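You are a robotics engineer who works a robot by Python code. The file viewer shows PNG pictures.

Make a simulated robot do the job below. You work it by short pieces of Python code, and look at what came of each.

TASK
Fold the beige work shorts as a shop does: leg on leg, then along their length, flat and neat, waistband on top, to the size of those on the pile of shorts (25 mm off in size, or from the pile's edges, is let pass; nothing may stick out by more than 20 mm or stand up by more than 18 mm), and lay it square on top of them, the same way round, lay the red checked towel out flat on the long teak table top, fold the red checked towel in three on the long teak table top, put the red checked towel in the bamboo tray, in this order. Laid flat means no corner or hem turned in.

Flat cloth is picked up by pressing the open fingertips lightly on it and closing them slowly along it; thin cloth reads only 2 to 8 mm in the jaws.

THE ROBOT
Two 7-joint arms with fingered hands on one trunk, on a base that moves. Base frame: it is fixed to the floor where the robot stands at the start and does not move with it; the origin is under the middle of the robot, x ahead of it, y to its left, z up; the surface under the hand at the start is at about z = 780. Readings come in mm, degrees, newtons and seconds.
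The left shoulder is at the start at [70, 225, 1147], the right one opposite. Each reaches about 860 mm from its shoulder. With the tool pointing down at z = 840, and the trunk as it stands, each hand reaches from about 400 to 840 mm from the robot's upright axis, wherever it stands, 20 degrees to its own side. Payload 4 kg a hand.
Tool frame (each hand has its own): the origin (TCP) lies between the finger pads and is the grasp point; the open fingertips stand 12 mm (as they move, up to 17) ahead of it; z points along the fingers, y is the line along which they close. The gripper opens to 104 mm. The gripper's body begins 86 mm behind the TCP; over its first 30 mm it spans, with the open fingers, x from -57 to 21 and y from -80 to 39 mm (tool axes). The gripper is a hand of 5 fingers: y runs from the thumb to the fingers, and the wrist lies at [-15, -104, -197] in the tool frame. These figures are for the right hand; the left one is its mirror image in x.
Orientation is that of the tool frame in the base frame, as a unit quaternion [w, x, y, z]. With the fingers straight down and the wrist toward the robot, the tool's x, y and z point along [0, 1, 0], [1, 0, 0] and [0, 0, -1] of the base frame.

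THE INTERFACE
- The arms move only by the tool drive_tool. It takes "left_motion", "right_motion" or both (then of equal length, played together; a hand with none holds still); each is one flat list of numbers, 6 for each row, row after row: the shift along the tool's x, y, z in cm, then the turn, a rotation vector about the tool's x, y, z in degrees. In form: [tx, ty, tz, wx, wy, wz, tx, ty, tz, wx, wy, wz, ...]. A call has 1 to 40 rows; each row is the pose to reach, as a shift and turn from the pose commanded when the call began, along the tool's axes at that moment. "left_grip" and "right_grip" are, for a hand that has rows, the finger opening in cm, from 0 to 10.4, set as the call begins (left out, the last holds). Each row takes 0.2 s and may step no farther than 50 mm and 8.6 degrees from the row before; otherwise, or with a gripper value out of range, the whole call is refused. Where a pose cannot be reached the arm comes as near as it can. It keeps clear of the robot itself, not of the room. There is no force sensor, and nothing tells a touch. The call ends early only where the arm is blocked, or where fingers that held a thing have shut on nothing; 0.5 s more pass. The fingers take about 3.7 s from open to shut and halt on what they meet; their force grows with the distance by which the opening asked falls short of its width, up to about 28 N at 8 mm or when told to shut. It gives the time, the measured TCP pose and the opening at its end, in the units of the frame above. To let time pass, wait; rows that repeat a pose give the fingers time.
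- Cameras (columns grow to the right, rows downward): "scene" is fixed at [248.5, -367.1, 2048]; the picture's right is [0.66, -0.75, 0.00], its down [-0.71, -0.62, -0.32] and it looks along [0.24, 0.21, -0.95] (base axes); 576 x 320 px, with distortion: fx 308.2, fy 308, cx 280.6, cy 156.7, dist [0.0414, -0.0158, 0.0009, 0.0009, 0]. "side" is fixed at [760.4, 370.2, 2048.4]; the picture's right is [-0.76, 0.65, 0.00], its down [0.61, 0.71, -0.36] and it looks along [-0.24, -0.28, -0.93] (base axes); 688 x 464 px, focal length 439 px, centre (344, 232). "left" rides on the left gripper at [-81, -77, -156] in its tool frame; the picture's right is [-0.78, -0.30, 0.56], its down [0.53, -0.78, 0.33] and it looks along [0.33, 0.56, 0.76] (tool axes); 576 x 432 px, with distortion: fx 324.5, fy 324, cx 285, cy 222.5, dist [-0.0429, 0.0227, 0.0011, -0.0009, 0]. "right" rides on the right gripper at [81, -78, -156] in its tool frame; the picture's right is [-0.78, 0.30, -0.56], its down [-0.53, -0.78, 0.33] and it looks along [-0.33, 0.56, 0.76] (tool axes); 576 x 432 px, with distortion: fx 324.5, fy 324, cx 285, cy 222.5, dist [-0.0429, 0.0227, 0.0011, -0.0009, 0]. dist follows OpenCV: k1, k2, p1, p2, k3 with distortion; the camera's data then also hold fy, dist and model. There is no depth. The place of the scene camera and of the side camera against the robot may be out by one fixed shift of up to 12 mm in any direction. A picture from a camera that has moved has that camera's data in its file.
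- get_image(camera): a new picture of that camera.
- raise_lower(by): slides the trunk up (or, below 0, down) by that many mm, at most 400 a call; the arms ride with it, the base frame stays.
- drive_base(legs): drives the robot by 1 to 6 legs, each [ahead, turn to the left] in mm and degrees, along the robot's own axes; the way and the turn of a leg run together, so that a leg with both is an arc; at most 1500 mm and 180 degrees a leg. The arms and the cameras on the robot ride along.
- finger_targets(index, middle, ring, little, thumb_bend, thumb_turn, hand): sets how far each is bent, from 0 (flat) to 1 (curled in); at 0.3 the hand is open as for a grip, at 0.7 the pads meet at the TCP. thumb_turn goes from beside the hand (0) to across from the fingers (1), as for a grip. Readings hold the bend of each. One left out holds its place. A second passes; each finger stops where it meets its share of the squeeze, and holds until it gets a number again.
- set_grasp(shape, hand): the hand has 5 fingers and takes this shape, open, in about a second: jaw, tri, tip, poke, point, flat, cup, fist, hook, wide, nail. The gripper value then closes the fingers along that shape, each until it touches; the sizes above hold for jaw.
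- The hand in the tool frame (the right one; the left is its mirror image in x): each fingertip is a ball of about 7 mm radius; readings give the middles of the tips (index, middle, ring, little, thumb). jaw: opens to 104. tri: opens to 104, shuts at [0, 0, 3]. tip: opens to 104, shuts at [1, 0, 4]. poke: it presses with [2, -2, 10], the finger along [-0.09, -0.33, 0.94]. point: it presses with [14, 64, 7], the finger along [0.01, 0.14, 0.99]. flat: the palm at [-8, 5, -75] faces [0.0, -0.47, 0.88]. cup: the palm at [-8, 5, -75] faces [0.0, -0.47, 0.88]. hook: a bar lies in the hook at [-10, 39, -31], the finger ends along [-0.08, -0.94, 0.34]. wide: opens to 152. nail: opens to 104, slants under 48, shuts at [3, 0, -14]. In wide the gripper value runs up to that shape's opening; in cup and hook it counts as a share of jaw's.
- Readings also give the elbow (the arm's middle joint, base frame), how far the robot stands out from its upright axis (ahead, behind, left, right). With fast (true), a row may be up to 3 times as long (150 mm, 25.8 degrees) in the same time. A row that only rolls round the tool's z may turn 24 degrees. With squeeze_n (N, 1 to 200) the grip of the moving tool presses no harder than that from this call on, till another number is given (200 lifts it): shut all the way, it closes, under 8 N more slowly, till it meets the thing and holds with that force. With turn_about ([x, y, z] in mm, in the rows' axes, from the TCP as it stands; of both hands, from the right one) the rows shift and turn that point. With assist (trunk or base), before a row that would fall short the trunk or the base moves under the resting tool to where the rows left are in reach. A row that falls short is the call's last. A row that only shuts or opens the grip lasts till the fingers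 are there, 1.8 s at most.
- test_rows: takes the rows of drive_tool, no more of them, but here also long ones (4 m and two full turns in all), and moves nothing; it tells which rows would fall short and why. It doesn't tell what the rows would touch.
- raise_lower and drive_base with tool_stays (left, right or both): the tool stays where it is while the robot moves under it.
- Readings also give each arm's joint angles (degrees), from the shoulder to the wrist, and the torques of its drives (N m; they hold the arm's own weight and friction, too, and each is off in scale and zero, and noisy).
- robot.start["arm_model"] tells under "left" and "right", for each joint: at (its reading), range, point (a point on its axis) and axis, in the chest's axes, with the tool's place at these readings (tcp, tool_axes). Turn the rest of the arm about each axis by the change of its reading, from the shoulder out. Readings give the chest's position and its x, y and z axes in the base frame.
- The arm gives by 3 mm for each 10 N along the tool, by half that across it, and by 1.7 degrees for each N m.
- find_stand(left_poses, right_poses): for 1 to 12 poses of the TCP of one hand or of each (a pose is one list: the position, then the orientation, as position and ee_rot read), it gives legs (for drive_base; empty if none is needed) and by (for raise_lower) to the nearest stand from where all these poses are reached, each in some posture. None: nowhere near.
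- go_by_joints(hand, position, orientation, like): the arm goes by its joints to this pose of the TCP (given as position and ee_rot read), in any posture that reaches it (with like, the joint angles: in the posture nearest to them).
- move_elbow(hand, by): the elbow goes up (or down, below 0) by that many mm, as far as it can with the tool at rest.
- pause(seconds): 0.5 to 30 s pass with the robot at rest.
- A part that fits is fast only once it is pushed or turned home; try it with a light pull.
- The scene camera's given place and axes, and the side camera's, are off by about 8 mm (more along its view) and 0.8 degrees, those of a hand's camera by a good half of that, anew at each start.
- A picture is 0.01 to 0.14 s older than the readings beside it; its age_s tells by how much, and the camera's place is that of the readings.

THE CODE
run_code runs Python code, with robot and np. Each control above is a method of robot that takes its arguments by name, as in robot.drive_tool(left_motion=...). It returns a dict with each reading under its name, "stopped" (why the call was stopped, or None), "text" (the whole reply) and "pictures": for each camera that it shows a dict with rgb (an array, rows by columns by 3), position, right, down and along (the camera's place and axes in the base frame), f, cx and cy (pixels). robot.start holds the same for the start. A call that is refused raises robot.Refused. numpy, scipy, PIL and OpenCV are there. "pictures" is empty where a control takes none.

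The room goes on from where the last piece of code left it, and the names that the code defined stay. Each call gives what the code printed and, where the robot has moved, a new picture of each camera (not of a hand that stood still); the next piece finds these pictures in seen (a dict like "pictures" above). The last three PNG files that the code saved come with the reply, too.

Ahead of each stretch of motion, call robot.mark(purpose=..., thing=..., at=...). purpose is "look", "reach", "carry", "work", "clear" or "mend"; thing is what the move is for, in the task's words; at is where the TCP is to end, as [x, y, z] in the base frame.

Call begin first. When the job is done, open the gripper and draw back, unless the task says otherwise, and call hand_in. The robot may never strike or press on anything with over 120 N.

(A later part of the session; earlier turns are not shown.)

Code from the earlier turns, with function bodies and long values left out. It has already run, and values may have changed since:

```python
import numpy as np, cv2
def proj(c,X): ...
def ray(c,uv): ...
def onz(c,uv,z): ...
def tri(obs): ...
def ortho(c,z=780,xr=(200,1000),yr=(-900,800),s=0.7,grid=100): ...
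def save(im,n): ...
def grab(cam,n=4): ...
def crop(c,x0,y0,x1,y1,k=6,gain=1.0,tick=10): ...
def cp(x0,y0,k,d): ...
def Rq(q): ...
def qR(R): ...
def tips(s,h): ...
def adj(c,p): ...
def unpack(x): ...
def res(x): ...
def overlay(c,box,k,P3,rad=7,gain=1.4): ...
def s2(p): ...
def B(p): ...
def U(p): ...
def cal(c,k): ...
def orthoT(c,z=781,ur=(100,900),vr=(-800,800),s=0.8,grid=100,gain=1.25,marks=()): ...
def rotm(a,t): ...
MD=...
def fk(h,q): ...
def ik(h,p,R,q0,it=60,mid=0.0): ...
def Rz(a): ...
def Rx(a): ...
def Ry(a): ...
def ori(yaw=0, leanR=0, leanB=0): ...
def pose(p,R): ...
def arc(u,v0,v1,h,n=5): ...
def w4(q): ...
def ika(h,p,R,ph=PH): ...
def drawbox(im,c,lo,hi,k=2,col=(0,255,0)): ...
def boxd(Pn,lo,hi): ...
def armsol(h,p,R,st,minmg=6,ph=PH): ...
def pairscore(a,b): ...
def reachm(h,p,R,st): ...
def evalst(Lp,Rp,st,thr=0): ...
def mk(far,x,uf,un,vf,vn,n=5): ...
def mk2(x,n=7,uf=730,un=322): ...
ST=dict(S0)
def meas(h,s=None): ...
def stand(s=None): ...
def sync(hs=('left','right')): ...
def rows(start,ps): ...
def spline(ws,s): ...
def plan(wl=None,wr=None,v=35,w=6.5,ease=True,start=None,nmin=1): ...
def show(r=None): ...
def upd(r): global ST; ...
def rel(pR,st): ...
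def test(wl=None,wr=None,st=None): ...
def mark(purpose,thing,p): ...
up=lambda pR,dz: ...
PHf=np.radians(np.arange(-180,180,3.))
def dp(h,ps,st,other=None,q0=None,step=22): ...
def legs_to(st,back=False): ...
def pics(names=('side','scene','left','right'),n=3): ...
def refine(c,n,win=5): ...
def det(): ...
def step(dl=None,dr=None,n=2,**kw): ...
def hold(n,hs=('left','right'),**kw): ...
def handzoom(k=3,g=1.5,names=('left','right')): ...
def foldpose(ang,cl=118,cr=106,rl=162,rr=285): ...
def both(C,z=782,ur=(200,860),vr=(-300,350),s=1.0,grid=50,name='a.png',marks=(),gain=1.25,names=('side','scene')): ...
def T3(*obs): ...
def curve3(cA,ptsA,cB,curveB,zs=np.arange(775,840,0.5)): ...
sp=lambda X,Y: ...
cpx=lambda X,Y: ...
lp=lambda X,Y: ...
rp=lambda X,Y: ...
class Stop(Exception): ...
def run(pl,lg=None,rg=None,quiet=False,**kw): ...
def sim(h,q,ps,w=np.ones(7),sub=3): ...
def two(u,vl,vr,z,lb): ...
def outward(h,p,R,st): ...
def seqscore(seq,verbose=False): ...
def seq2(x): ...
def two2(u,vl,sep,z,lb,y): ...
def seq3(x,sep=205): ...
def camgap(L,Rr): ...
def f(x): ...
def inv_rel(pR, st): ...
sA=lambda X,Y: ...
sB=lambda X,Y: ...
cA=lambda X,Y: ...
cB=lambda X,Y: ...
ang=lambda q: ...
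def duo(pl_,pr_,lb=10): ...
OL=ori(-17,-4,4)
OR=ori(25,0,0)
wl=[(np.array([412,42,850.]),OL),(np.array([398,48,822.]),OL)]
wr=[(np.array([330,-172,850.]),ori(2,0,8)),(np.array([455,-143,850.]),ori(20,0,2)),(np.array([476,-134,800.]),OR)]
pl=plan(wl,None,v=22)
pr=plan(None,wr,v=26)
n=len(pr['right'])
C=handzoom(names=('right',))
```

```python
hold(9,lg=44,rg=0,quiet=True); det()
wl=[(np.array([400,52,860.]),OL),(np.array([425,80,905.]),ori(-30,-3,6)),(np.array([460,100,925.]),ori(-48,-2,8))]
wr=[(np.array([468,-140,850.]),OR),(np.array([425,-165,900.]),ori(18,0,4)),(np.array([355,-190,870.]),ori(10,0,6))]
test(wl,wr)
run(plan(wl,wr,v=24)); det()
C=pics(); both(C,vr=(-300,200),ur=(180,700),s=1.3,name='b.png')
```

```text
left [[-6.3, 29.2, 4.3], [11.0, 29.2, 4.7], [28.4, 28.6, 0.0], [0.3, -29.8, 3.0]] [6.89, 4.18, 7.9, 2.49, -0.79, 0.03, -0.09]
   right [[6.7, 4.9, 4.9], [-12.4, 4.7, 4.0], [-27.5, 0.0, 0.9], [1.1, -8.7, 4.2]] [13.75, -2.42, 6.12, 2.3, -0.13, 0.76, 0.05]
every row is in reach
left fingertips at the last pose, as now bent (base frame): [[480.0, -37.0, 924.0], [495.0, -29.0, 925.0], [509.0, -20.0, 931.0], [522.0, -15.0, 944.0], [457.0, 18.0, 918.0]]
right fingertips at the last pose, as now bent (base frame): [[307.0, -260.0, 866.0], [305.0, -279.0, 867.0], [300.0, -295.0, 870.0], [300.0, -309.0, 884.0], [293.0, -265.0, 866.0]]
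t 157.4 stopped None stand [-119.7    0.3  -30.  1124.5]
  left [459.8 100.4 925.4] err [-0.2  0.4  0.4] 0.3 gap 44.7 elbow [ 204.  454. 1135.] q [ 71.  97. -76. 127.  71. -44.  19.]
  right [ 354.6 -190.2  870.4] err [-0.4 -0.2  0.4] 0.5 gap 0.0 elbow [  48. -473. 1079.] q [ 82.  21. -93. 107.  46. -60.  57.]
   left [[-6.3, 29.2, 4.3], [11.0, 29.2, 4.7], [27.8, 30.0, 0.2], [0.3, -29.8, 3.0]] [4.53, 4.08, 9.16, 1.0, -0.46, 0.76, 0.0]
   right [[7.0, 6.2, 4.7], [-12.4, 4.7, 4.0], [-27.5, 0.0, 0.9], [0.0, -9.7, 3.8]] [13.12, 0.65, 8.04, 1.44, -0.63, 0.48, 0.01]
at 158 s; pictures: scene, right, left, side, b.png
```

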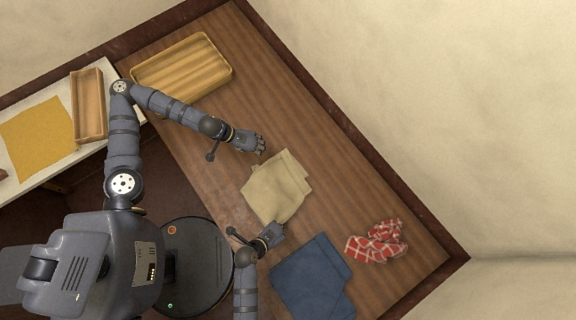

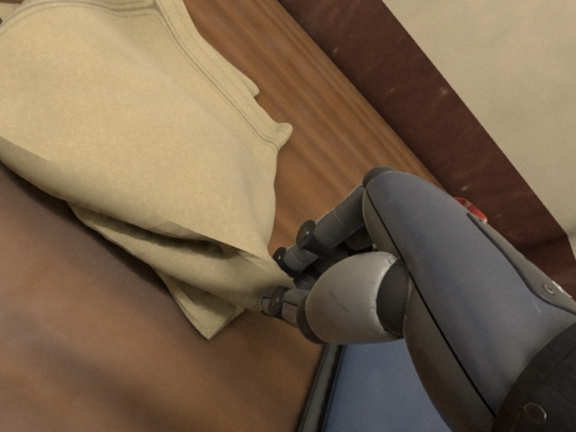

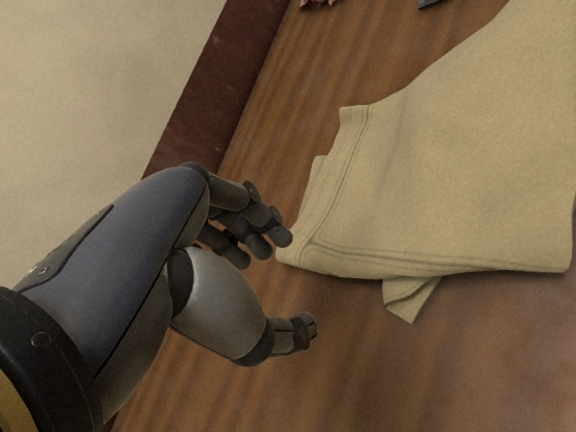

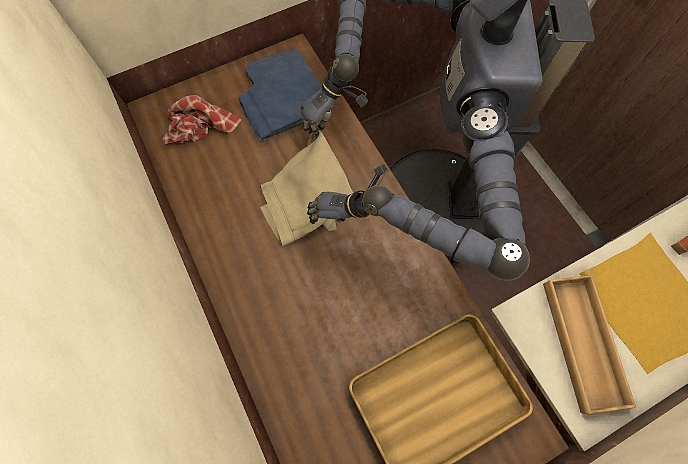

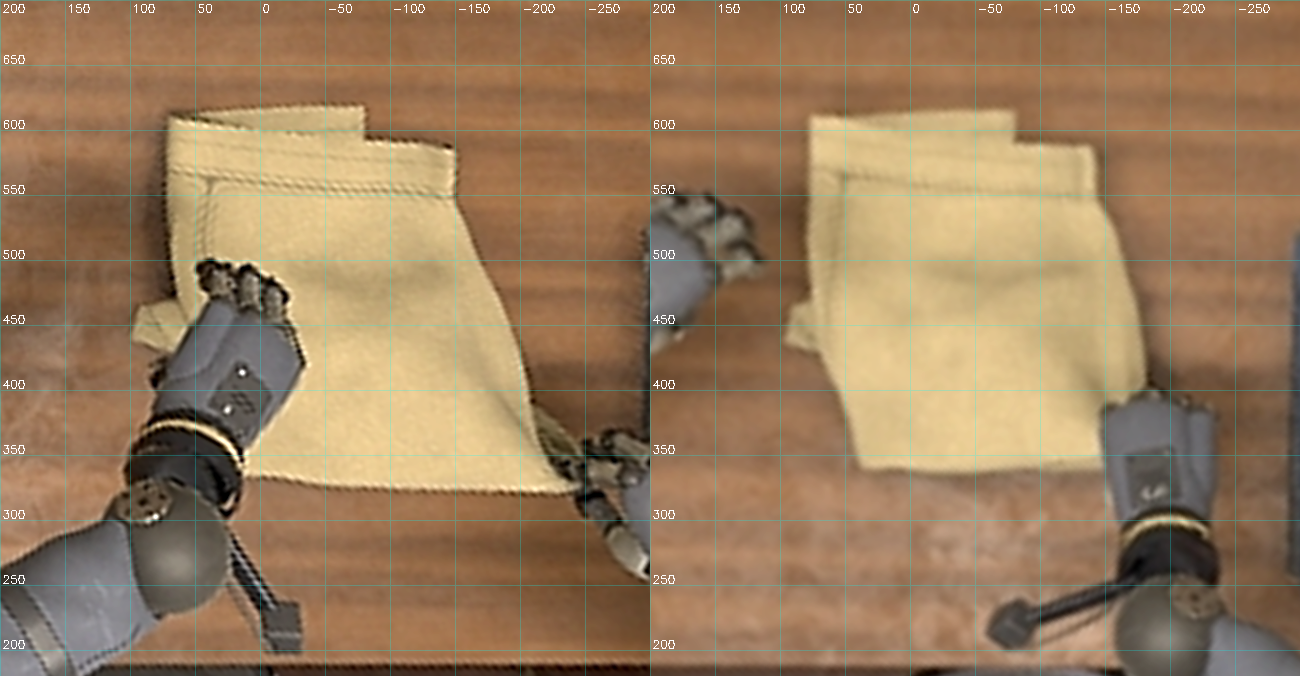

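```python
def chk(L,Rr,st):
    o=[]
    for h,x in (('left',L),('right',Rr)):
        if x is None: o.append(None); continue
        a=outward(h,*x,np.array(st,float)); o.append(a)
        print(' ',h,np.round(x[0]),'reach',round(reachm(h,*x,st)),('q',a[0].round(0),'clr',round(a[2]),'wall',round(a[3]),'el',a[1][3].round(0)) if a else None)
    if o[0] and o[1]: print('   apart',round((np.linalg.norm(o[0][1][:,None]-o[1][1][None],axis=-1)-o[0][4][:,None]-o[1][4][None]).min()))
for st in [(-10,165,-10,1100)]:
    chk((np.array([560,-122,794.]),ori(-85,0,12)),(np.array([400,-380,930.]),ori(40,0,0)),st)
    chk((np.array([570,270,850.]),ori(-90,0,15)),(np.array([590,-55,794.]),ori(90,0,12)),st)
    for z,u,lb in ((1250,250,40),(1250,300,50),(1030,470,40)):
        chk((np.array([u,275,z*1.]),ori(-90,0,lb)),(np.array([u,-75,z*1.]),ori(90,0,lb)),st[:3]+(1200,))
    chk((np.array([720,275,797.]),ori(-90,0,25)),(np.array([720,-75,797.]),ori(90,0,25)),(45,155,-10,1080))
```

```text
left [ 560. -122.  794.] reach 42 ('q', array([  84.,   -7., -104.,   53.,   92.,  -37.,  -18.]), 'clr', 39, 'wall', 600, 'el', array([ 406.,  261., 1061.]))
  right [ 400. -380.  930.] reach 133 ('q', array([ 50.,  79., -37.,  85., 109., -77., -48.]), 'clr', 113, 'wall', 158, 'el', array([  32., -397., 1062.]))
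   apart 211
  left [570. 270. 850.] reach 193 ('q', array([ 77.,  58., -82., 101.,  98., -51., -48.]), 'clr', 129, 'wall', 991, 'el', array([ 329.,  608., 1058.]))
  right [590. -55. 794.] reach 70 ('q', array([ 82.,  31., -97.,  65., 124., -56., -84.]), 'clr', 89, 'wall', 342, 'el', array([ 281., -267., 1058.]))
   apart 192
  left [ 250.  275. 1250.] reach -26 None
  right [ 250.  -75. 1250.] reach 24 ('q', array([ 73.,  57.,  -2., 139., 121., -95., -26.]), 'clr', 16, 'wall', 211, 'el', array([ 145., -373., 1168.]))
  left [ 300.  275. 1250.] reach -42 None
  right [ 300.  -75. 1250.] reach 19 ('q', array([ 67.,  65.,  -7., 140., 111., -81., -39.]), 'clr', 13, 'wall', 211, 'el', array([ 104., -386., 1163.]))
  left [ 470.  275. 1030.] reach 17 None
  right [ 470.  -75. 1030.] reach 113 ('q', array([ 76.,  65., -75., 120.,  92., -43., -62.]), 'clr', 71, 'wall', 227, 'el', array([ 120., -382., 1167.]))
  left [720. 275. 797.] reach 125 ('q', array([ 79.,  51., -91.,  83., 105., -40., -68.]), 'clr', 84, 'wall', 831, 'el', array([ 410.,  568., 1039.]))
  right [720. -75. 797.] reach 40 ('q', array([ 83.,  25., -97.,  52., 129., -51., -98.]), 'clr', 84, 'wall', 358, 'el', array([ 354., -251., 1042.]))
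   apart 210
at 158 s; pictures: none, as the robot has not moved
```

```python
C=pics(['side','scene','left','right'],3)
both(C,z=785,ur=(180,880),vr=(-660,500),s=1.0,name='ov.png')
print(stand()); show()
```

```text
[-119.7    0.3  -30.  1124.5]
t 157.4 stopped None stand [-119.7    0.3  -30.  1124.5]
  left [459.8 100.4 925.4] err [-0.2  0.4  0.4] 0.3 gap 44.7 elbow [ 204.  454. 1135.] q [ 71.  97. -76. 127.  71. -44.  19.]
  right [ 354.6 -190.2  870.4] err [-0.4 -0.2  0.4] 0.5 gap 0.0 elbow [  48. -473. 1079.] q [ 82.  21. -93. 107.  46. -60.  57.]
at 158 s; pictures: none, as the robot has not moved
```

View /tmp/ov.png

```text
The path /tmp/ov.png does not exist. Please provide a valid path.
```

```python
import os; print(os.getcwd(), os.listdir('.'))
both(C,z=785,ur=(180,880),vr=(-660,400),s=0.9,name='a.png')
save(np.hstack([C['left']['rgb'],C['right']['rgb']]),'h.png')
save(cv2.resize(C['side']['rgb'],None,fx=2,fy=2,interpolation=cv2.INTER_CUBIC),'s.png')
```

```text
/workdir/runs/start0 ['now.json', '.link', 'o_scene.png', '.new', 'a.png', '.mark', 'side2.png', 'c.png', 'h.png', '.shown', 'printed.txt', 'pics', 'ov.png', 'o_side.png', 'b.png']
at 158 s; pictures: a.png, h.png, s.png
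```

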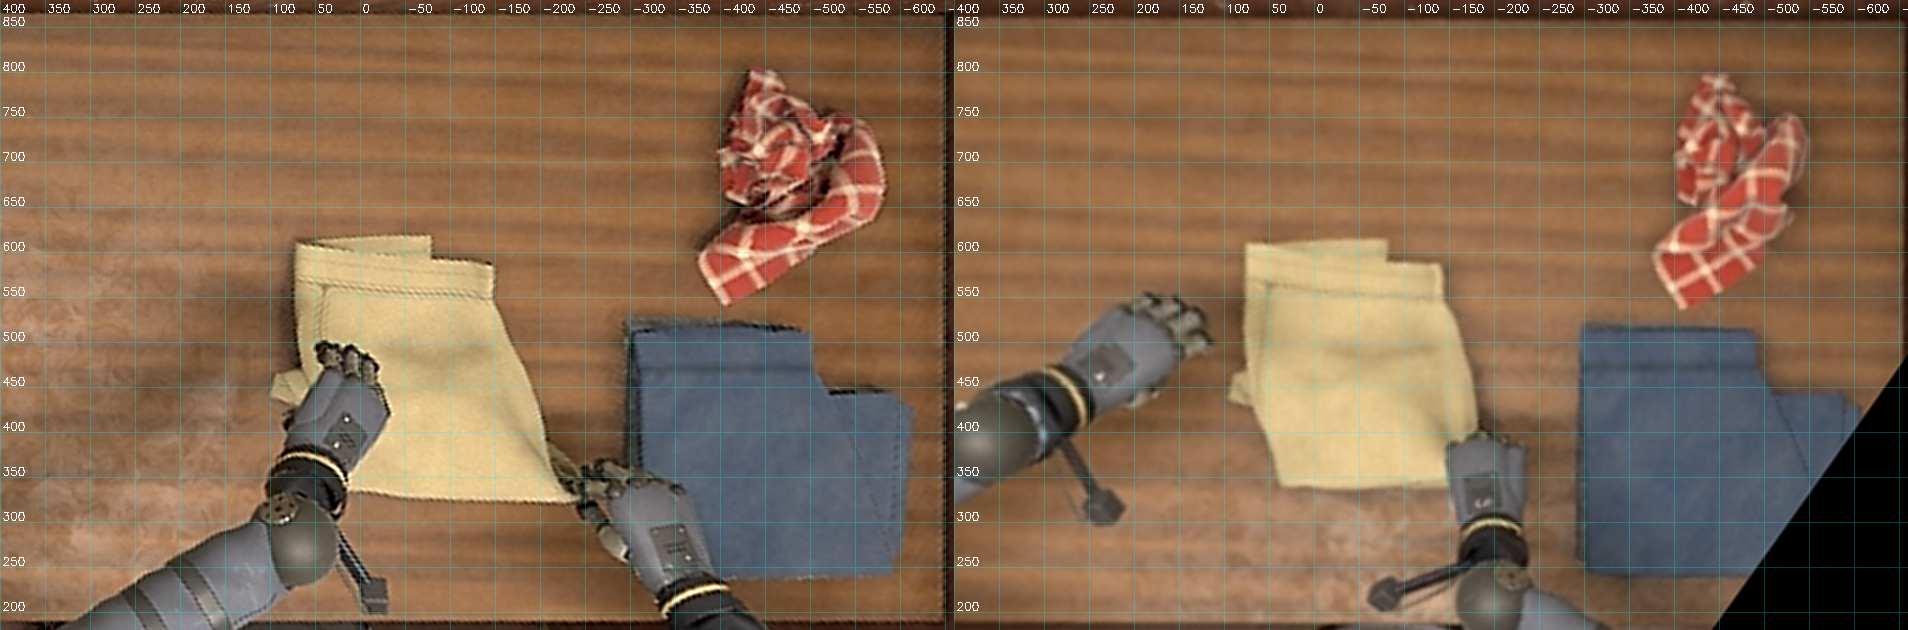

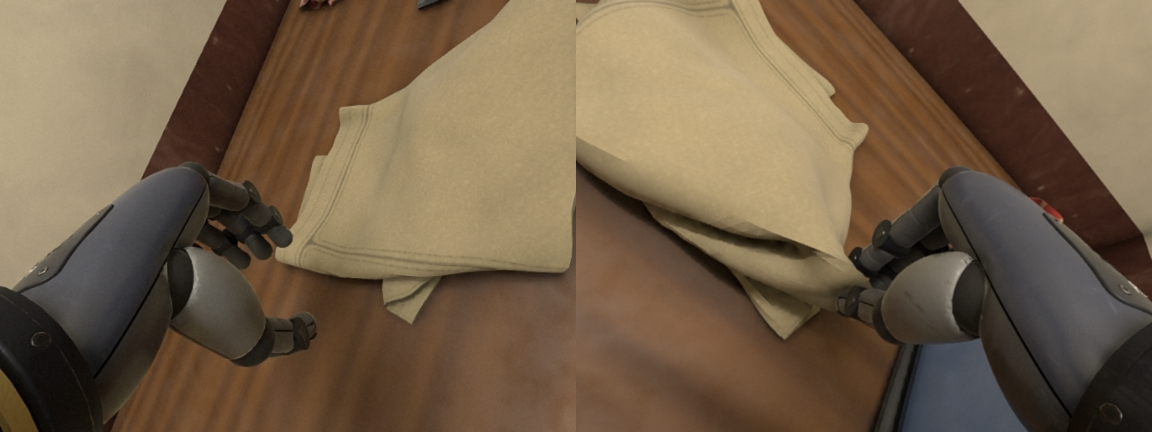

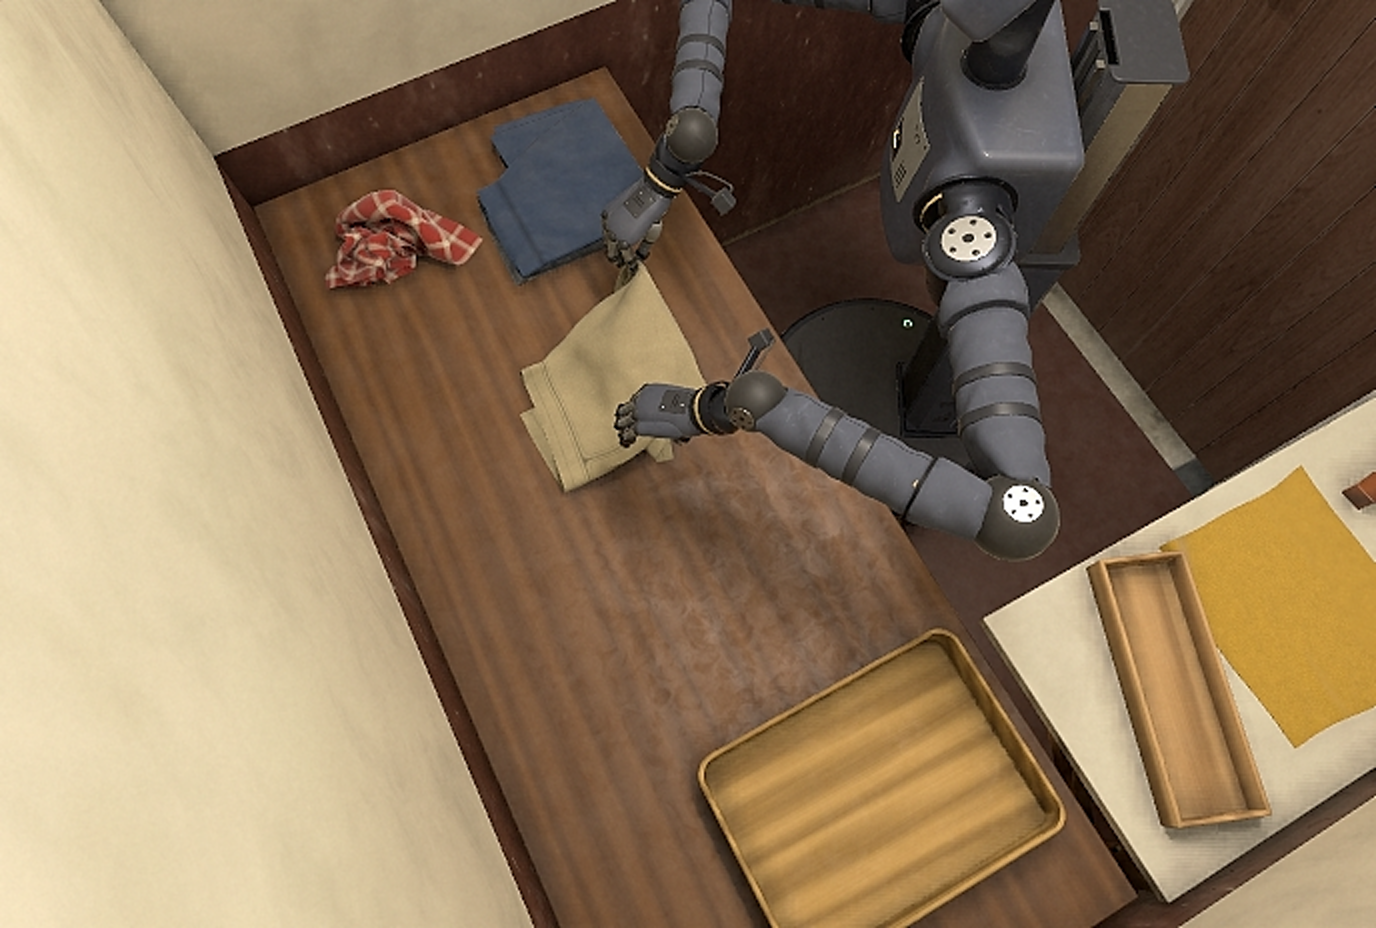

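```python
import itertools
def dens(ws,n=5):
    pp,RR=spline(ws,np.linspace(0,len(ws)-1,n*(len(ws)-1)+1)); return list(zip(pp,RR.as_matrix()))
def P(p,*o): return (np.array(p,float),ori(*o))
print(MD['left']['rg'].tolist())
res=[]
for ub in (-140,-100,-60):
  for zb in (1100,1180):
    st=np.array([ub,110,-5,zb],float)
    for h,sg,v in (('left',-1,275),('right',1,-75)):
        best=[]
        for yaw,lo,lb in itertools.product((30,60,85),(0,20,40,60),(-20,0,20,40)):
            p,R=P((230,v,1275),sg*yaw,sg*lo,lb)
            a=outward(h,p,R,st)
            if a is None: continue
            mg=np.minimum(a[0]-MD[h]['rg'][:,0],MD[h]['rg'][:,1]-a[0]).min()
            best.append((round(min(a[2],reachm(h,p,R,st))),round(mg),yaw,lo,lb,a[0].round(0).tolist()))
        best.sort(reverse=True); print(ub,zb,h,len(best),best[:3])
```

```text
[[-66.0, 170.0], [-23.0, 147.0], [-147.0, 147.0], [2.0, 144.0], [-164.0, 164.0], [-115.0, 115.0], [-172.0, 172.0]]
-140 1100 left 45 [(94, 31, 30, 60, -20, [66.0, 65.0, -9.0, 113.0, 131.0, -72.0, 46.0]), (93, 31, 60, 40, 0, [76.0, 55.0, -6.0, 113.0, 118.0, -84.0, 24.0]), (91, 30, 85, 40, 0, [75.0, 51.0, -7.0, 106.0, 129.0, -85.0, -4.0])]
-140 1100 right 45 [(104, 35, 30, 60, -20, [74.0, 53.0, -20.0, 105.0, 129.0, -74.0, 41.0]), (97, 32, 85, 40, 20, [76.0, 47.0, -10.0, 112.0, 118.0, -77.0, -12.0]), (92, 31, 60, 40, 0, [79.0, 44.0, -13.0, 106.0, 117.0, -84.0, 17.0])]
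-140 1180 left 36 [(83, 28, 30, 40, -20, [68.0, 64.0, -13.0, 116.0, 123.0, -86.0, 46.0]), (70, 23, 60, 40, -20, [64.0, 68.0, -19.0, 112.0, 141.0, -75.0, 6.0]), (63, 21, 30, 60, -20, [31.0, 79.0, 6.0, 121.0, 143.0, -58.0, 26.0])]
-140 1180 right 40 [(82, 27, 60, 40, 0, [68.0, 63.0, -23.0, 117.0, 129.0, -65.0, 2.0]), (80, 27, 30, 40, -20, [75.0, 51.0, -23.0, 109.0, 120.0, -88.0, 41.0]), (75, 25, 85, 20, 20, [75.0, 46.0, -15.0, 117.0, 113.0, -90.0, -15.0])]
-100 1100 left 41 [(92, 31, 85, 40, 0, [74.0, 55.0, -5.0, 112.0, 133.0, -82.0, 0.0]), (78, 26, 60, 40, 0, [75.0, 58.0, -2.0, 118.0, 122.0, -83.0, 29.0]), (78, 26, 60, 40, -20, [76.0, 52.0, -7.0, 108.0, 132.0, -89.0, 30.0])]
-100 1100 right 45 [(95, 32, 85, 40, 0, [78.0, 45.0, -12.0, 106.0, 132.0, -83.0, -6.0]), (95, 32, 60, 40, 0, [79.0, 49.0, -11.0, 112.0, 121.0, -82.0, 21.0]), (94, 31, 30, 60, -20, [72.0, 57.0, -16.0, 112.0, 133.0, -72.0, 45.0])]
-100 1180 left 32 [(65, 22, 30, 40, -20, [64.0, 68.0, -8.0, 122.0, 128.0, -84.0, 49.0]), (59, 20, 85, 20, 0, [74.0, 54.0, -9.0, 118.0, 129.0, -95.0, 1.0]), (59, 20, 60, 40, -20, [56.0, 72.0, -10.0, 119.0, 144.0, -73.0, 9.0])]
-100 1180 right 36 [(84, 28, 30, 40, -20, [73.0, 55.0, -19.0, 116.0, 124.0, -87.0, 44.0]), (67, 22, 60, 40, -20, [71.0, 60.0, -27.0, 111.0, 142.0, -76.0, 5.0]), (64, 21, 85, 20, 20, [75.0, 48.0, -10.0, 123.0, 117.0, -90.0, -10.0])]
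-60 1100 left 40 [(82, 27, 60, 40, -20, [76.0, 57.0, -5.0, 114.0, 137.0, -85.0, 33.0]), (79, 26, 85, 40, 0, [73.0, 58.0, -0.0, 118.0, 136.0, -80.0, 5.0]), (76, 25, 85, 20, 20, [103.0, 63.0, -24.0, 119.0, 129.0, -88.0, 1.0])]
-60 1100 right 41 [(83, 28, 85, 40, 0, [77.0, 49.0, -10.0, 112.0, 136.0, -80.0, -3.0]), (82, 27, 60, 40, -20, [79.0, 46.0, -13.0, 108.0, 135.0, -88.0, 27.0]), (79, 26, 85, 20, 20, [98.0, 52.0, -23.0, 114.0, 127.0, -89.0, -5.0])]
-60 1180 left 28 [(63, 21, 85, 20, -20, [73.0, 55.0, -14.0, 116.0, 143.0, -94.0, 9.0]), (58, 19, 85, 20, 0, [74.0, 53.0, -4.0, 123.0, 132.0, -96.0, 9.0]), (49, 16, 30, 40, -20, [59.0, 72.0, 1.0, 128.0, 132.0, -83.0, 53.0])]
-60 1180 right 33 [(66, 22, 30, 40, -20, [71.0, 61.0, -15.0, 122.0, 129.0, -84.0, 47.0]), (60, 20, 60, 20, 0, [79.0, 50.0, -11.0, 124.0, 121.0, -95.0, 24.0]), (58, 19, 85, 20, 0, [77.0, 45.0, -13.0, 117.0, 130.0, -96.0, 0.0])]
at 158 s; pictures: none, as the robot has not moved
```

```python
def rep(h,ws,st,q0=None,n=5,other=None):
    ps=dens(ws,n); s,r=dp(h,ps,np.array(st,float),other=other,q0=q0)
    print(h,'score',round(s),'reach',round(min(reachm(h,p,R,st) for p,R in ps)), r if s==-99 else '')
    if s>-99:
        for i in range(0,len(ps),n): print('    ',ps[i][0].round(0),r[i][0].round(0),round(r[i][2]))
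    return ps,r
S1=np.array([-30,100,-6,1090.])
vc=62
WL=[P((562,-127,793),-85,0,12),P((562,60,960),-85,0,12),P((565,vc+175,880),-85,-5,12),P((420,vc+175,1130),-82,-25,5),P((225,vc+175,1285),-80,-40,0),P((470,vc+175,1030),-84,-20,15),P((710,vc+175,800),-85,0,22)]
WR=[P((500,-330,930),60,0,12),P((560,-200,900),70,0,12),P((590,-55,793),70,0,12),P((420,vc-175,1130),70,25,5),P((225,vc-175,1285),70,40,0),P((470,vc-175,1030),70,20,15),P((710,vc-175,800),68,0,24)]
ps,r=rep('left',WL,S1); _=rep('right',WR,S1,other=[x[1] for x in r])
A=np.array([68,90,-6,1090.])
FL=[P((710,vc+175,797),-85,0,15),P((710,vc,940),-85,0,15),P((710,vc-175,800),-85,0,15)]
FR=[P((275,vc+290,797),92,0,0),P((275,vc,1030),92,0,0),P((275,vc-290,800),92,0,0)]
ps,r=rep('left',FL,A); _=rep('right',FR,A,other=[x[1] for x in r])
```

```text
left score 48 reach 43 
     [ 562. -127.  793.] [ 82.  -3. -98.  56.  92. -40. -26.] 46
     [562.  60. 960.] [ 94.  30. -85.  87.  98. -58. -27.] 95
     [565. 237. 880.] [ 79.  55. -78.  93. 108. -54. -53.] 127
     [ 420.  237. 1130.] [ 85.  69. -51. 111. 130. -66. -28.] 98
     [ 225.  237. 1285.] [ 89.  70. -16. 122. 142. -68.  11.] 65
     [ 470.  237. 1030.] [ 70.  70. -50. 115. 116. -57. -39.] 88
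     [710. 237. 800.] [ 74.  34. -77.  54. 108. -51. -80.] 87
right score 77 reach 23 
     [ 500. -330.  930.] [ 85.  70. -79.  84. 118. -64. -62.] 135
     [ 560. -200.  900.] [ 84.  53. -80.  81. 112. -60. -58.] 124
     [590. -55. 793.] [ 72.  34. -80.  78.  94. -48. -45.] 83
     [ 420. -113. 1130.] [ 78.  56. -41. 102. 123. -75. -22.] 121
     [ 225. -113. 1285.] [ 80.  53.  -4. 113. 134. -84.  16.] 89
     [ 470. -113. 1030.] [ 72.  60. -52. 106. 114. -58. -36.] 113
     [ 710. -113.  800.] [ 82.  23. -99.  44. 135. -38. -85.] 77
left score 46 reach 30 
     [710. 237. 797.] [ 77.  49. -87.  80. 108. -47. -63.] 89
     [710.  62. 940.] [ 92.  28. -86.  78.  99. -56. -37.] 92
     [ 710. -113.  800.] [ 84.  -3. -99.  48. 102. -39. -39.] 46
right score -99 reach -38 [5, 6, 7, 8, 9]
at 158 s; pictures: none, as the robot has not moved
```

```python
def paths(vc,ue,lbf=22):
    WL=[P((562,-127,793),-85,0,12),P((562,60,960),-85,0,12),P((565,vc+175,880),-85,-5,12),P((420,vc+175,1130),-82,-25,5),P((ue-485,vc+175,1285),-80,-42,0),P((ue-240,vc+175,1030),-84,-20,12),P((ue,vc+175,800),-86,0,15)]
    WR=[P((500,-330,930),60,0,12),P((560,-200,900),70,0,12),P((590,-55,793),70,0,12),P((420,vc-175,1130),70,25,5),P((ue-485,vc-175,1285),70,42,0),P((ue-240,vc-175,1030),70,20,15),P((ue,vc-175,800),68,0,22)]
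    FL=[P((ue,vc+175,797),-86,0,15),P((ue,vc,940),-86,0,18),P((ue,vc-175,800),-86,0,lbf)]
    FR=[P((ue-435,vc+290,797),92,0,0),P((ue-435,vc,1020),92,0,-10),P((ue-435,vc-290,800),92,0,0)]
    return WL,WR,FL,FR
out=[]
WL,WR,FL,FR=paths(62,685)
for ub,vb,hd,zb in itertools.product((-40,-15,10),(70,110),(-8,-14),(1060,1110)):
    st=np.array([ub,vb,hd,zb],float); sc=[]
    for Lw,Rw in ((WL,WR),(FL,FR)):
        pl=dens(Lw,3); pr=dens(Rw,3)
        s,r=dp('left',pl,st,step=35); s2=dp('right',pr,st,other=[x[1] for x in r] if s>-99 else None,step=35)[0]
        sc+=[s,s2,2*min(min(reachm('left',p,R,st) for p,R in pl),min(reachm('right',p,R,st) for p,R in pr))]
    out.append((round(min(sc)),st.tolist(),np.round(sc).tolist()))
out.sort(reverse=True)
for o in out[:10]: print(o)
```

```text
(13, [10.0, 110.0, -8.0, 1060.0], [41.0, 72.0, 129.0, 43.0, 13.0, 43.0])
(12, [10.0, 110.0, -8.0, 1110.0], [23.0, 56.0, 70.0, 39.0, 12.0, 27.0])
(1, [-15.0, 110.0, -8.0, 1060.0], [52.0, 80.0, 106.0, 33.0, 21.0, 1.0])
(-15, [-15.0, 110.0, -8.0, 1110.0], [35.0, 68.0, 87.0, 22.0, 20.0, -15.0])
(-99, [10.0, 110.0, -14.0, 1110.0], [16.0, 67.0, 47.0, 58.0, -99.0, 75.0])
(-99, [10.0, 110.0, -14.0, 1060.0], [35.0, 80.0, 108.0, 62.0, -99.0, 91.0])
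(-99, [10.0, 70.0, -8.0, 1110.0], [33.0, 45.0, 103.0, 53.0, -99.0, 7.0])
(-99, [10.0, 70.0, -8.0, 1060.0], [50.0, 61.0, 160.0, 57.0, -99.0, 20.0])
(-99, [10.0, 70.0, -14.0, 1110.0], [27.0, 55.0, 84.0, 70.0, -99.0, 53.0])
(-99, [10.0, 70.0, -14.0, 1060.0], [45.0, 72.0, 117.0, 73.0, -99.0, 65.0])
at 158 s; pictures: none, as the robot has not moved
```

```python
for st in ([-10,110,-10,1070],[0,130,-12,1070]):
    st=np.array(st,float); print(st)
    for p in [(250,352,797),(250,210,930),(250,62,1020),(250,-90,930),(250,-228,800)]:
        o=[]
        for yaw,lr,lb in itertools.product((80,92),(0,20),(-25,-12,0)):
            a=armsol('right',*P(p,yaw,lr,lb),st,3,PHf)
            o.append((round(a[3].max()) if a else -99,yaw,lr,lb))
        print('  ',p,[x[0] for x in o])
print([x[1:] for x in o])
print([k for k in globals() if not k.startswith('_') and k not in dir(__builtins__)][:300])
```

```text
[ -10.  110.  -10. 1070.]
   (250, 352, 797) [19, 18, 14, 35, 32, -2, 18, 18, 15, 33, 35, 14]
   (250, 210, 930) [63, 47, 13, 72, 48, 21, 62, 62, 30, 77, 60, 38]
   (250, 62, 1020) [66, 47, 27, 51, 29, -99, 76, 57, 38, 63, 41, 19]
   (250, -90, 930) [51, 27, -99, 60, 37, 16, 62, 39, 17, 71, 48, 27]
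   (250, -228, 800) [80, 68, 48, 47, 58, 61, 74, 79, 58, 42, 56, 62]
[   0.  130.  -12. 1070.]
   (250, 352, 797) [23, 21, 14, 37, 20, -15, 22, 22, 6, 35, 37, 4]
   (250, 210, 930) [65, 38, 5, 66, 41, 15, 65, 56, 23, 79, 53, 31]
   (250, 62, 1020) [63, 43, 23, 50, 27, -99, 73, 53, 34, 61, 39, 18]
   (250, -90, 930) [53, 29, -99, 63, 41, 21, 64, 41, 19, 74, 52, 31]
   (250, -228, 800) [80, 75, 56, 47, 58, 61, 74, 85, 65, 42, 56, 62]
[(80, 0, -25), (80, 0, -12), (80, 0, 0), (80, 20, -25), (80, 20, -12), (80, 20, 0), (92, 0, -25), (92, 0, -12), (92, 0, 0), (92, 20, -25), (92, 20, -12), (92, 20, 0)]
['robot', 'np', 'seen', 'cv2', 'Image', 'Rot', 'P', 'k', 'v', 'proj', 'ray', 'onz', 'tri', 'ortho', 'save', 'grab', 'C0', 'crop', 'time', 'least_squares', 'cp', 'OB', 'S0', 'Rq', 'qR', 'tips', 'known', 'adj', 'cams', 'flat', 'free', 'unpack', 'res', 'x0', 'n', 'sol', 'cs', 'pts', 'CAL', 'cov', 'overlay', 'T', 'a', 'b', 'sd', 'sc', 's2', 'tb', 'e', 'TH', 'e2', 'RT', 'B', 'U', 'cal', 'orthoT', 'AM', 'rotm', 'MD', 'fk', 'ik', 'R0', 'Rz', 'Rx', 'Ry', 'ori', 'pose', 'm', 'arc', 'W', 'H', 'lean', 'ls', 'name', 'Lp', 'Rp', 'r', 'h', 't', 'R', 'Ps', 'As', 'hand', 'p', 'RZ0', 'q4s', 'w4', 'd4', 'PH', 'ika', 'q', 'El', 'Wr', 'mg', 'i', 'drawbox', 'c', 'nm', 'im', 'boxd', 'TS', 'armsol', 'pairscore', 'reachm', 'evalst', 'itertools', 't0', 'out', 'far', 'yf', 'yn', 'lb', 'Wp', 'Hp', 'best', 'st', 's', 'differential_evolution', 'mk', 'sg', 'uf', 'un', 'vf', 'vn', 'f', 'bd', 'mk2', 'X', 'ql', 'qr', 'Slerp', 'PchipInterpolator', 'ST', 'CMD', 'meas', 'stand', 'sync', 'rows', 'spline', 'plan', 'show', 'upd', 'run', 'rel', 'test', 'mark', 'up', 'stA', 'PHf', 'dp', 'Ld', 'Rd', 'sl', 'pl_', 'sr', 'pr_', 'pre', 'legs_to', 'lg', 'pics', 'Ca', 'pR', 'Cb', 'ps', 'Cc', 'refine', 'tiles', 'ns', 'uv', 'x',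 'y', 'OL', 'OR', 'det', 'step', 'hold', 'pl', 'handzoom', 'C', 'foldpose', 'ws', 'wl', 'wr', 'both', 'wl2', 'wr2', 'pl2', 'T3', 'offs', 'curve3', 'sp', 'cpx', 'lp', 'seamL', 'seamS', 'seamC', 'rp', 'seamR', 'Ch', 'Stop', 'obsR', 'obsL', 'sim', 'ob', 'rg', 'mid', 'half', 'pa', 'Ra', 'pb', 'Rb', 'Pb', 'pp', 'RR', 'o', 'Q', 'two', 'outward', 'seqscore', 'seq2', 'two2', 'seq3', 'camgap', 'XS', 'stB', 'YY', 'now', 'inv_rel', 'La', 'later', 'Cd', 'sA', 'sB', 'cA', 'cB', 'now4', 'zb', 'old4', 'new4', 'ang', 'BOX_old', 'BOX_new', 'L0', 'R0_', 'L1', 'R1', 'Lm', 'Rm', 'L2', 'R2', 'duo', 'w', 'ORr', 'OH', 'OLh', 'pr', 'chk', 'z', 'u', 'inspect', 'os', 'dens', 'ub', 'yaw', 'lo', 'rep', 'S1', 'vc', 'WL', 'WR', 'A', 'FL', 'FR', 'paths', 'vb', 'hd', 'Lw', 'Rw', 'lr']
at 158 s; pictures: none, as the robot has not moved
```

```python
def PP(p,*o): return (np.array(p,float),ori(*o))
_=pics(['side'],1)
S1=np.array([-10,115,-10,1070.])
mark('mend','beige work shorts',(345,-255,985))
hold(3,('right',),rg=44,quiet=True)
run(plan([PP((500,20,975),-70,0,12),PP((520,-10,995),-85,0,12)],[PP((355,-205,925),20,0,8),PP((345,-255,985),40,0,10)]),lg=38)
C=pics(['side','scene'],2); both(C,z=785,ur=(180,880),vr=(-660,400),s=0.8,name='a.png')
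```

```text
t 161.4 stopped None stand [-119.7    0.3  -30.  1124.7]
  left [520.   -9.9 995.7] err [0.  0.1 0.7] 0.2 gap 36.5 elbow [ 323.  352. 1121.] q [ 86.  69. -74. 100.  97. -63. -28.]
  right [ 344.8 -255.8  986.3] err [-0.2 -0.8  1.3] 0.5 gap 45.1 elbow [ -10. -517. 1143.] q [ 94.  34. -87. 104.  88. -49.  -1.]
at 161 s; pictures: scene, right, left, side, a.png
```

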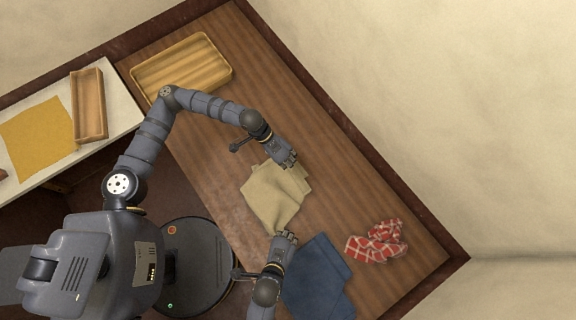

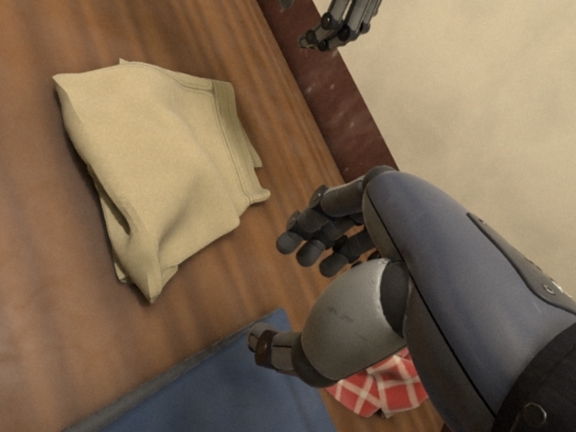

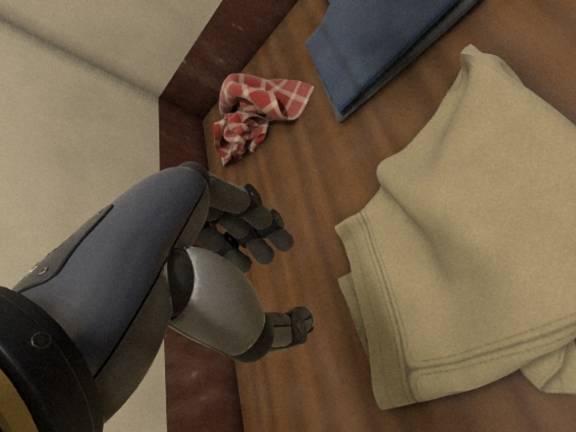

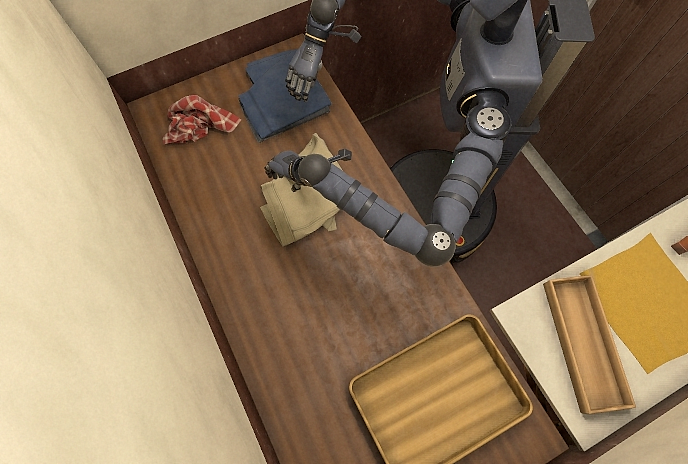

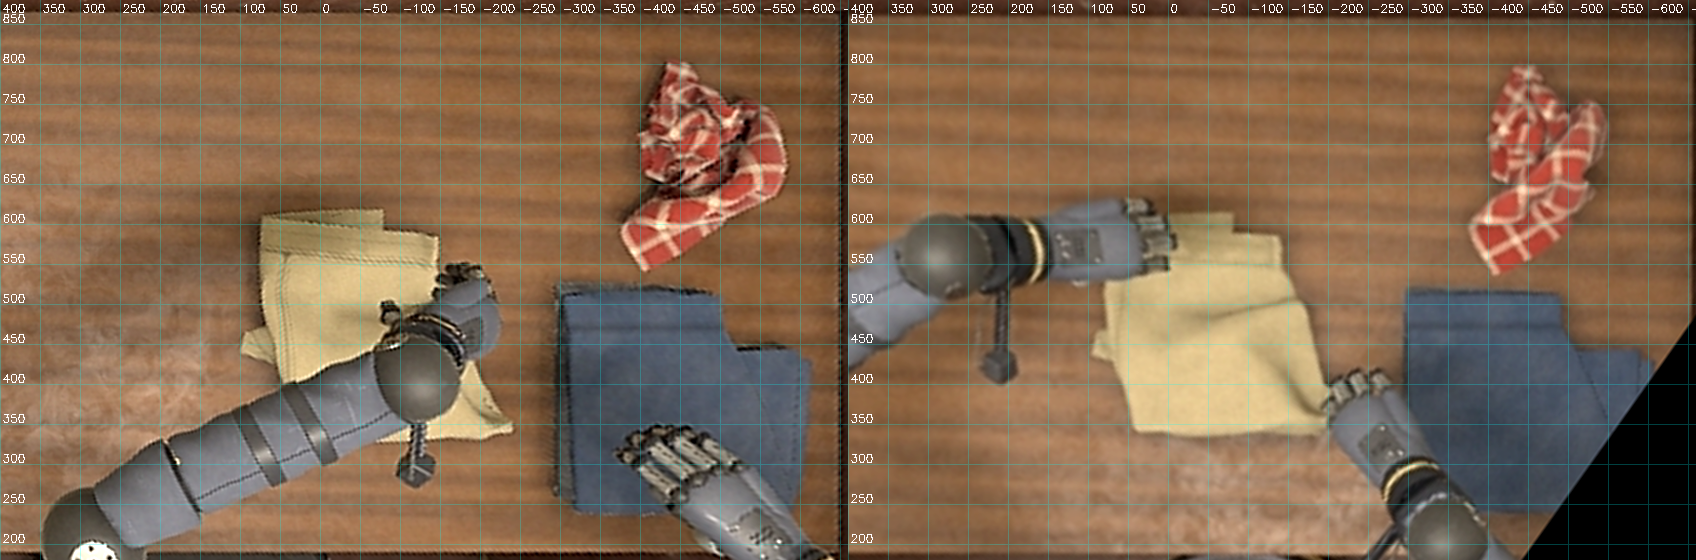

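```python
C=pics(['left','right','side'],3)
T3((C['left'],(335,228)),(C['right'],(268,196))); T3((C['left'],(338,279)),(C['right'],(261,166)))
save(np.hstack([orthoT(C[k],z=784,ur=(430,660),vr=(-220,110),s=2,grid=50) for k in ('left','right')]),'a.png')
mark('mend','beige work shorts',(560,290,995))
now=stand(); pb=now[:2]-130*np.array([np.cos(np.radians(now[2])),np.sin(np.radians(now[2]))]); d=S1[:2]-pb; a_=np.degrees(np.arctan2(d[1],d[0]))
legs=[[-130,0],[0,float(a_-now[2])],[float(np.linalg.norm(d)),0],[0,float(S1[2]-a_)]]; print(legs)
upd(robot.drive_base(legs=legs)); sync(); print(ST['stopped'])
if not ST['stopped']: upd(robot.raise_lower(by=float(S1[3]-stand()[3]))); sync()
show()
```

```text
[ 586.3 -139.5  794.6] [1.0, 1.0]
[615.8 -81.  781.6] [0.4, 0.4]
[[-130, 0], [0, 42.609531053042936], [227.75369585989506, 0], [0, -22.611366799921683]]
None
t 168.7 stopped None stand [ -10.8  110.   -10.6 1070.9]
  left [596.1 313.5 942. ] err [0. 0. 0.] 0.0 gap 36.5 elbow [ 290.  589. 1067.] q [ 86.  69. -74. 100.  97. -64. -29.]
  right [512.5  23.3 931.8] err [0. 0. 0.] 0.0 gap 45.1 elbow [ 266. -341. 1088.] q [ 93.  34. -87. 104.  88. -49.  -0.]
at 169 s; pictures: scene, right, left, side, a.png
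```

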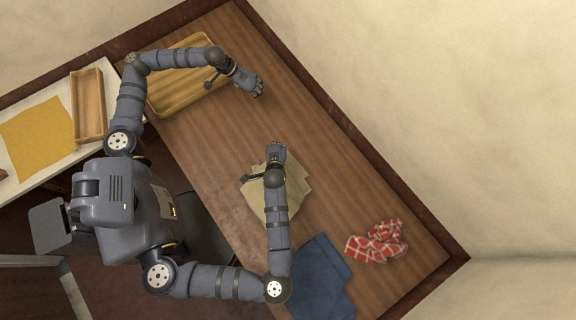

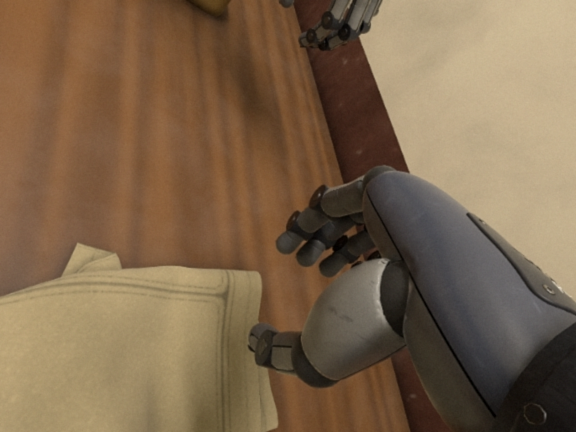

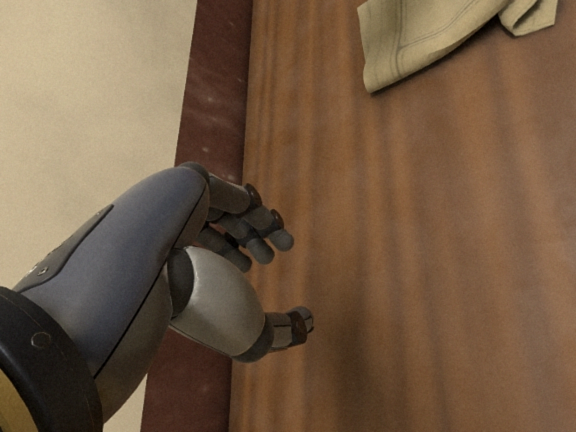

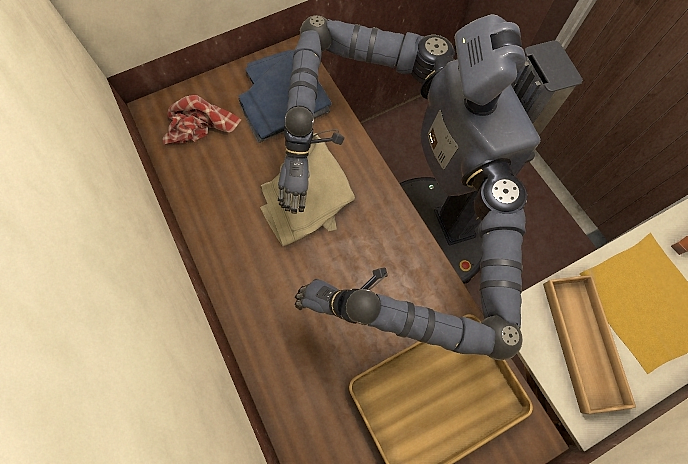

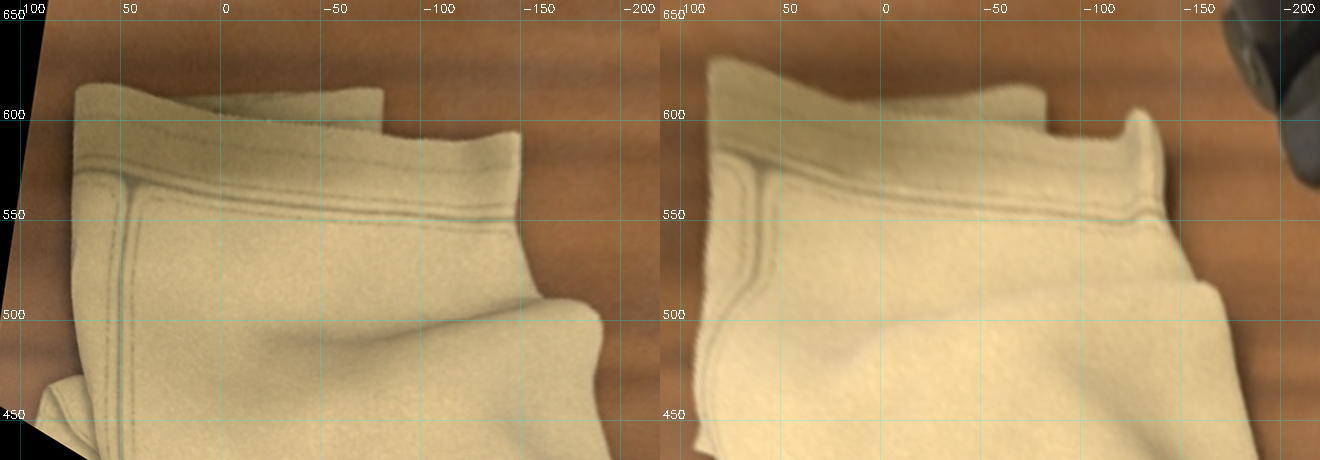

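```python
GL=PP((565,-128,790.5),-86,0,8)
wl=[PP((580,60,915),-80,0,10),PP((565,-120,845),-86,0,8),PP((565,-128,803),-86,0,8)]
wr=[PP((500,-170,925),62,0,10),PP((500,-300,910),66,0,12),PP((505,-315,905),68,0,12)]
test(wl+[GL],wr+[wr[-1]])
mark('mend','beige work shorts',GL[0])
run(plan(wl,wr)); det(); C=handzoom(names=('left',))
```

```text
every row is in reach
left fingertips at the last pose, as now bent (base frame): [[511.0, -279.0, 784.0], [528.0, -282.0, 787.0], [543.0, -285.0, 793.0], [556.0, -289.0, 807.0], [525.0, -228.0, 786.0]]
right fingertips at the last pose, as now bent (base frame): [[432.0, -395.0, 902.0], [445.0, -405.0, 905.0], [458.0, -414.0, 912.0], [469.0, -420.0, 927.0], [403.0, -447.0, 899.0]]
t 172.8 stopped None stand [ -10.5  109.6  -10.6 1069.7]
  left [ 564.9 -127.3  801.8] err [-0.1  0.7 -1.2] 0.3 gap 36.5 elbow [ 419.  261. 1009.] q [ 79.   4. -85.  63.  83. -51. -21.]
  right [ 504.7 -314.1  904.7] err [-0.3  0.9 -0.3] 0.3 gap 45.1 elbow [ 131. -434. 1057.] q [ 84.  62. -77.  80. 119. -69. -69.]
   left [[-6.1, 26.1, 3.3], [11.3, 26.3, 4.0], [27.4, 27.1, 0.4], [-0.3, -26.6, 2.7]] [18.46, -1.34, 9.33, 2.3, 0.05, 0.74, -0.02]
   right [[6.4, 29.7, 4.3], [-10.6, 28.7, 3.4], [-28.8, 28.8, -0.4], [0.3, -30.5, 2.5]] [11.07, 2.27, 7.53, 1.25, 0.66, 0.66, 0.13]
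at 173 s; pictures: scene, right, left, side, h.png
```

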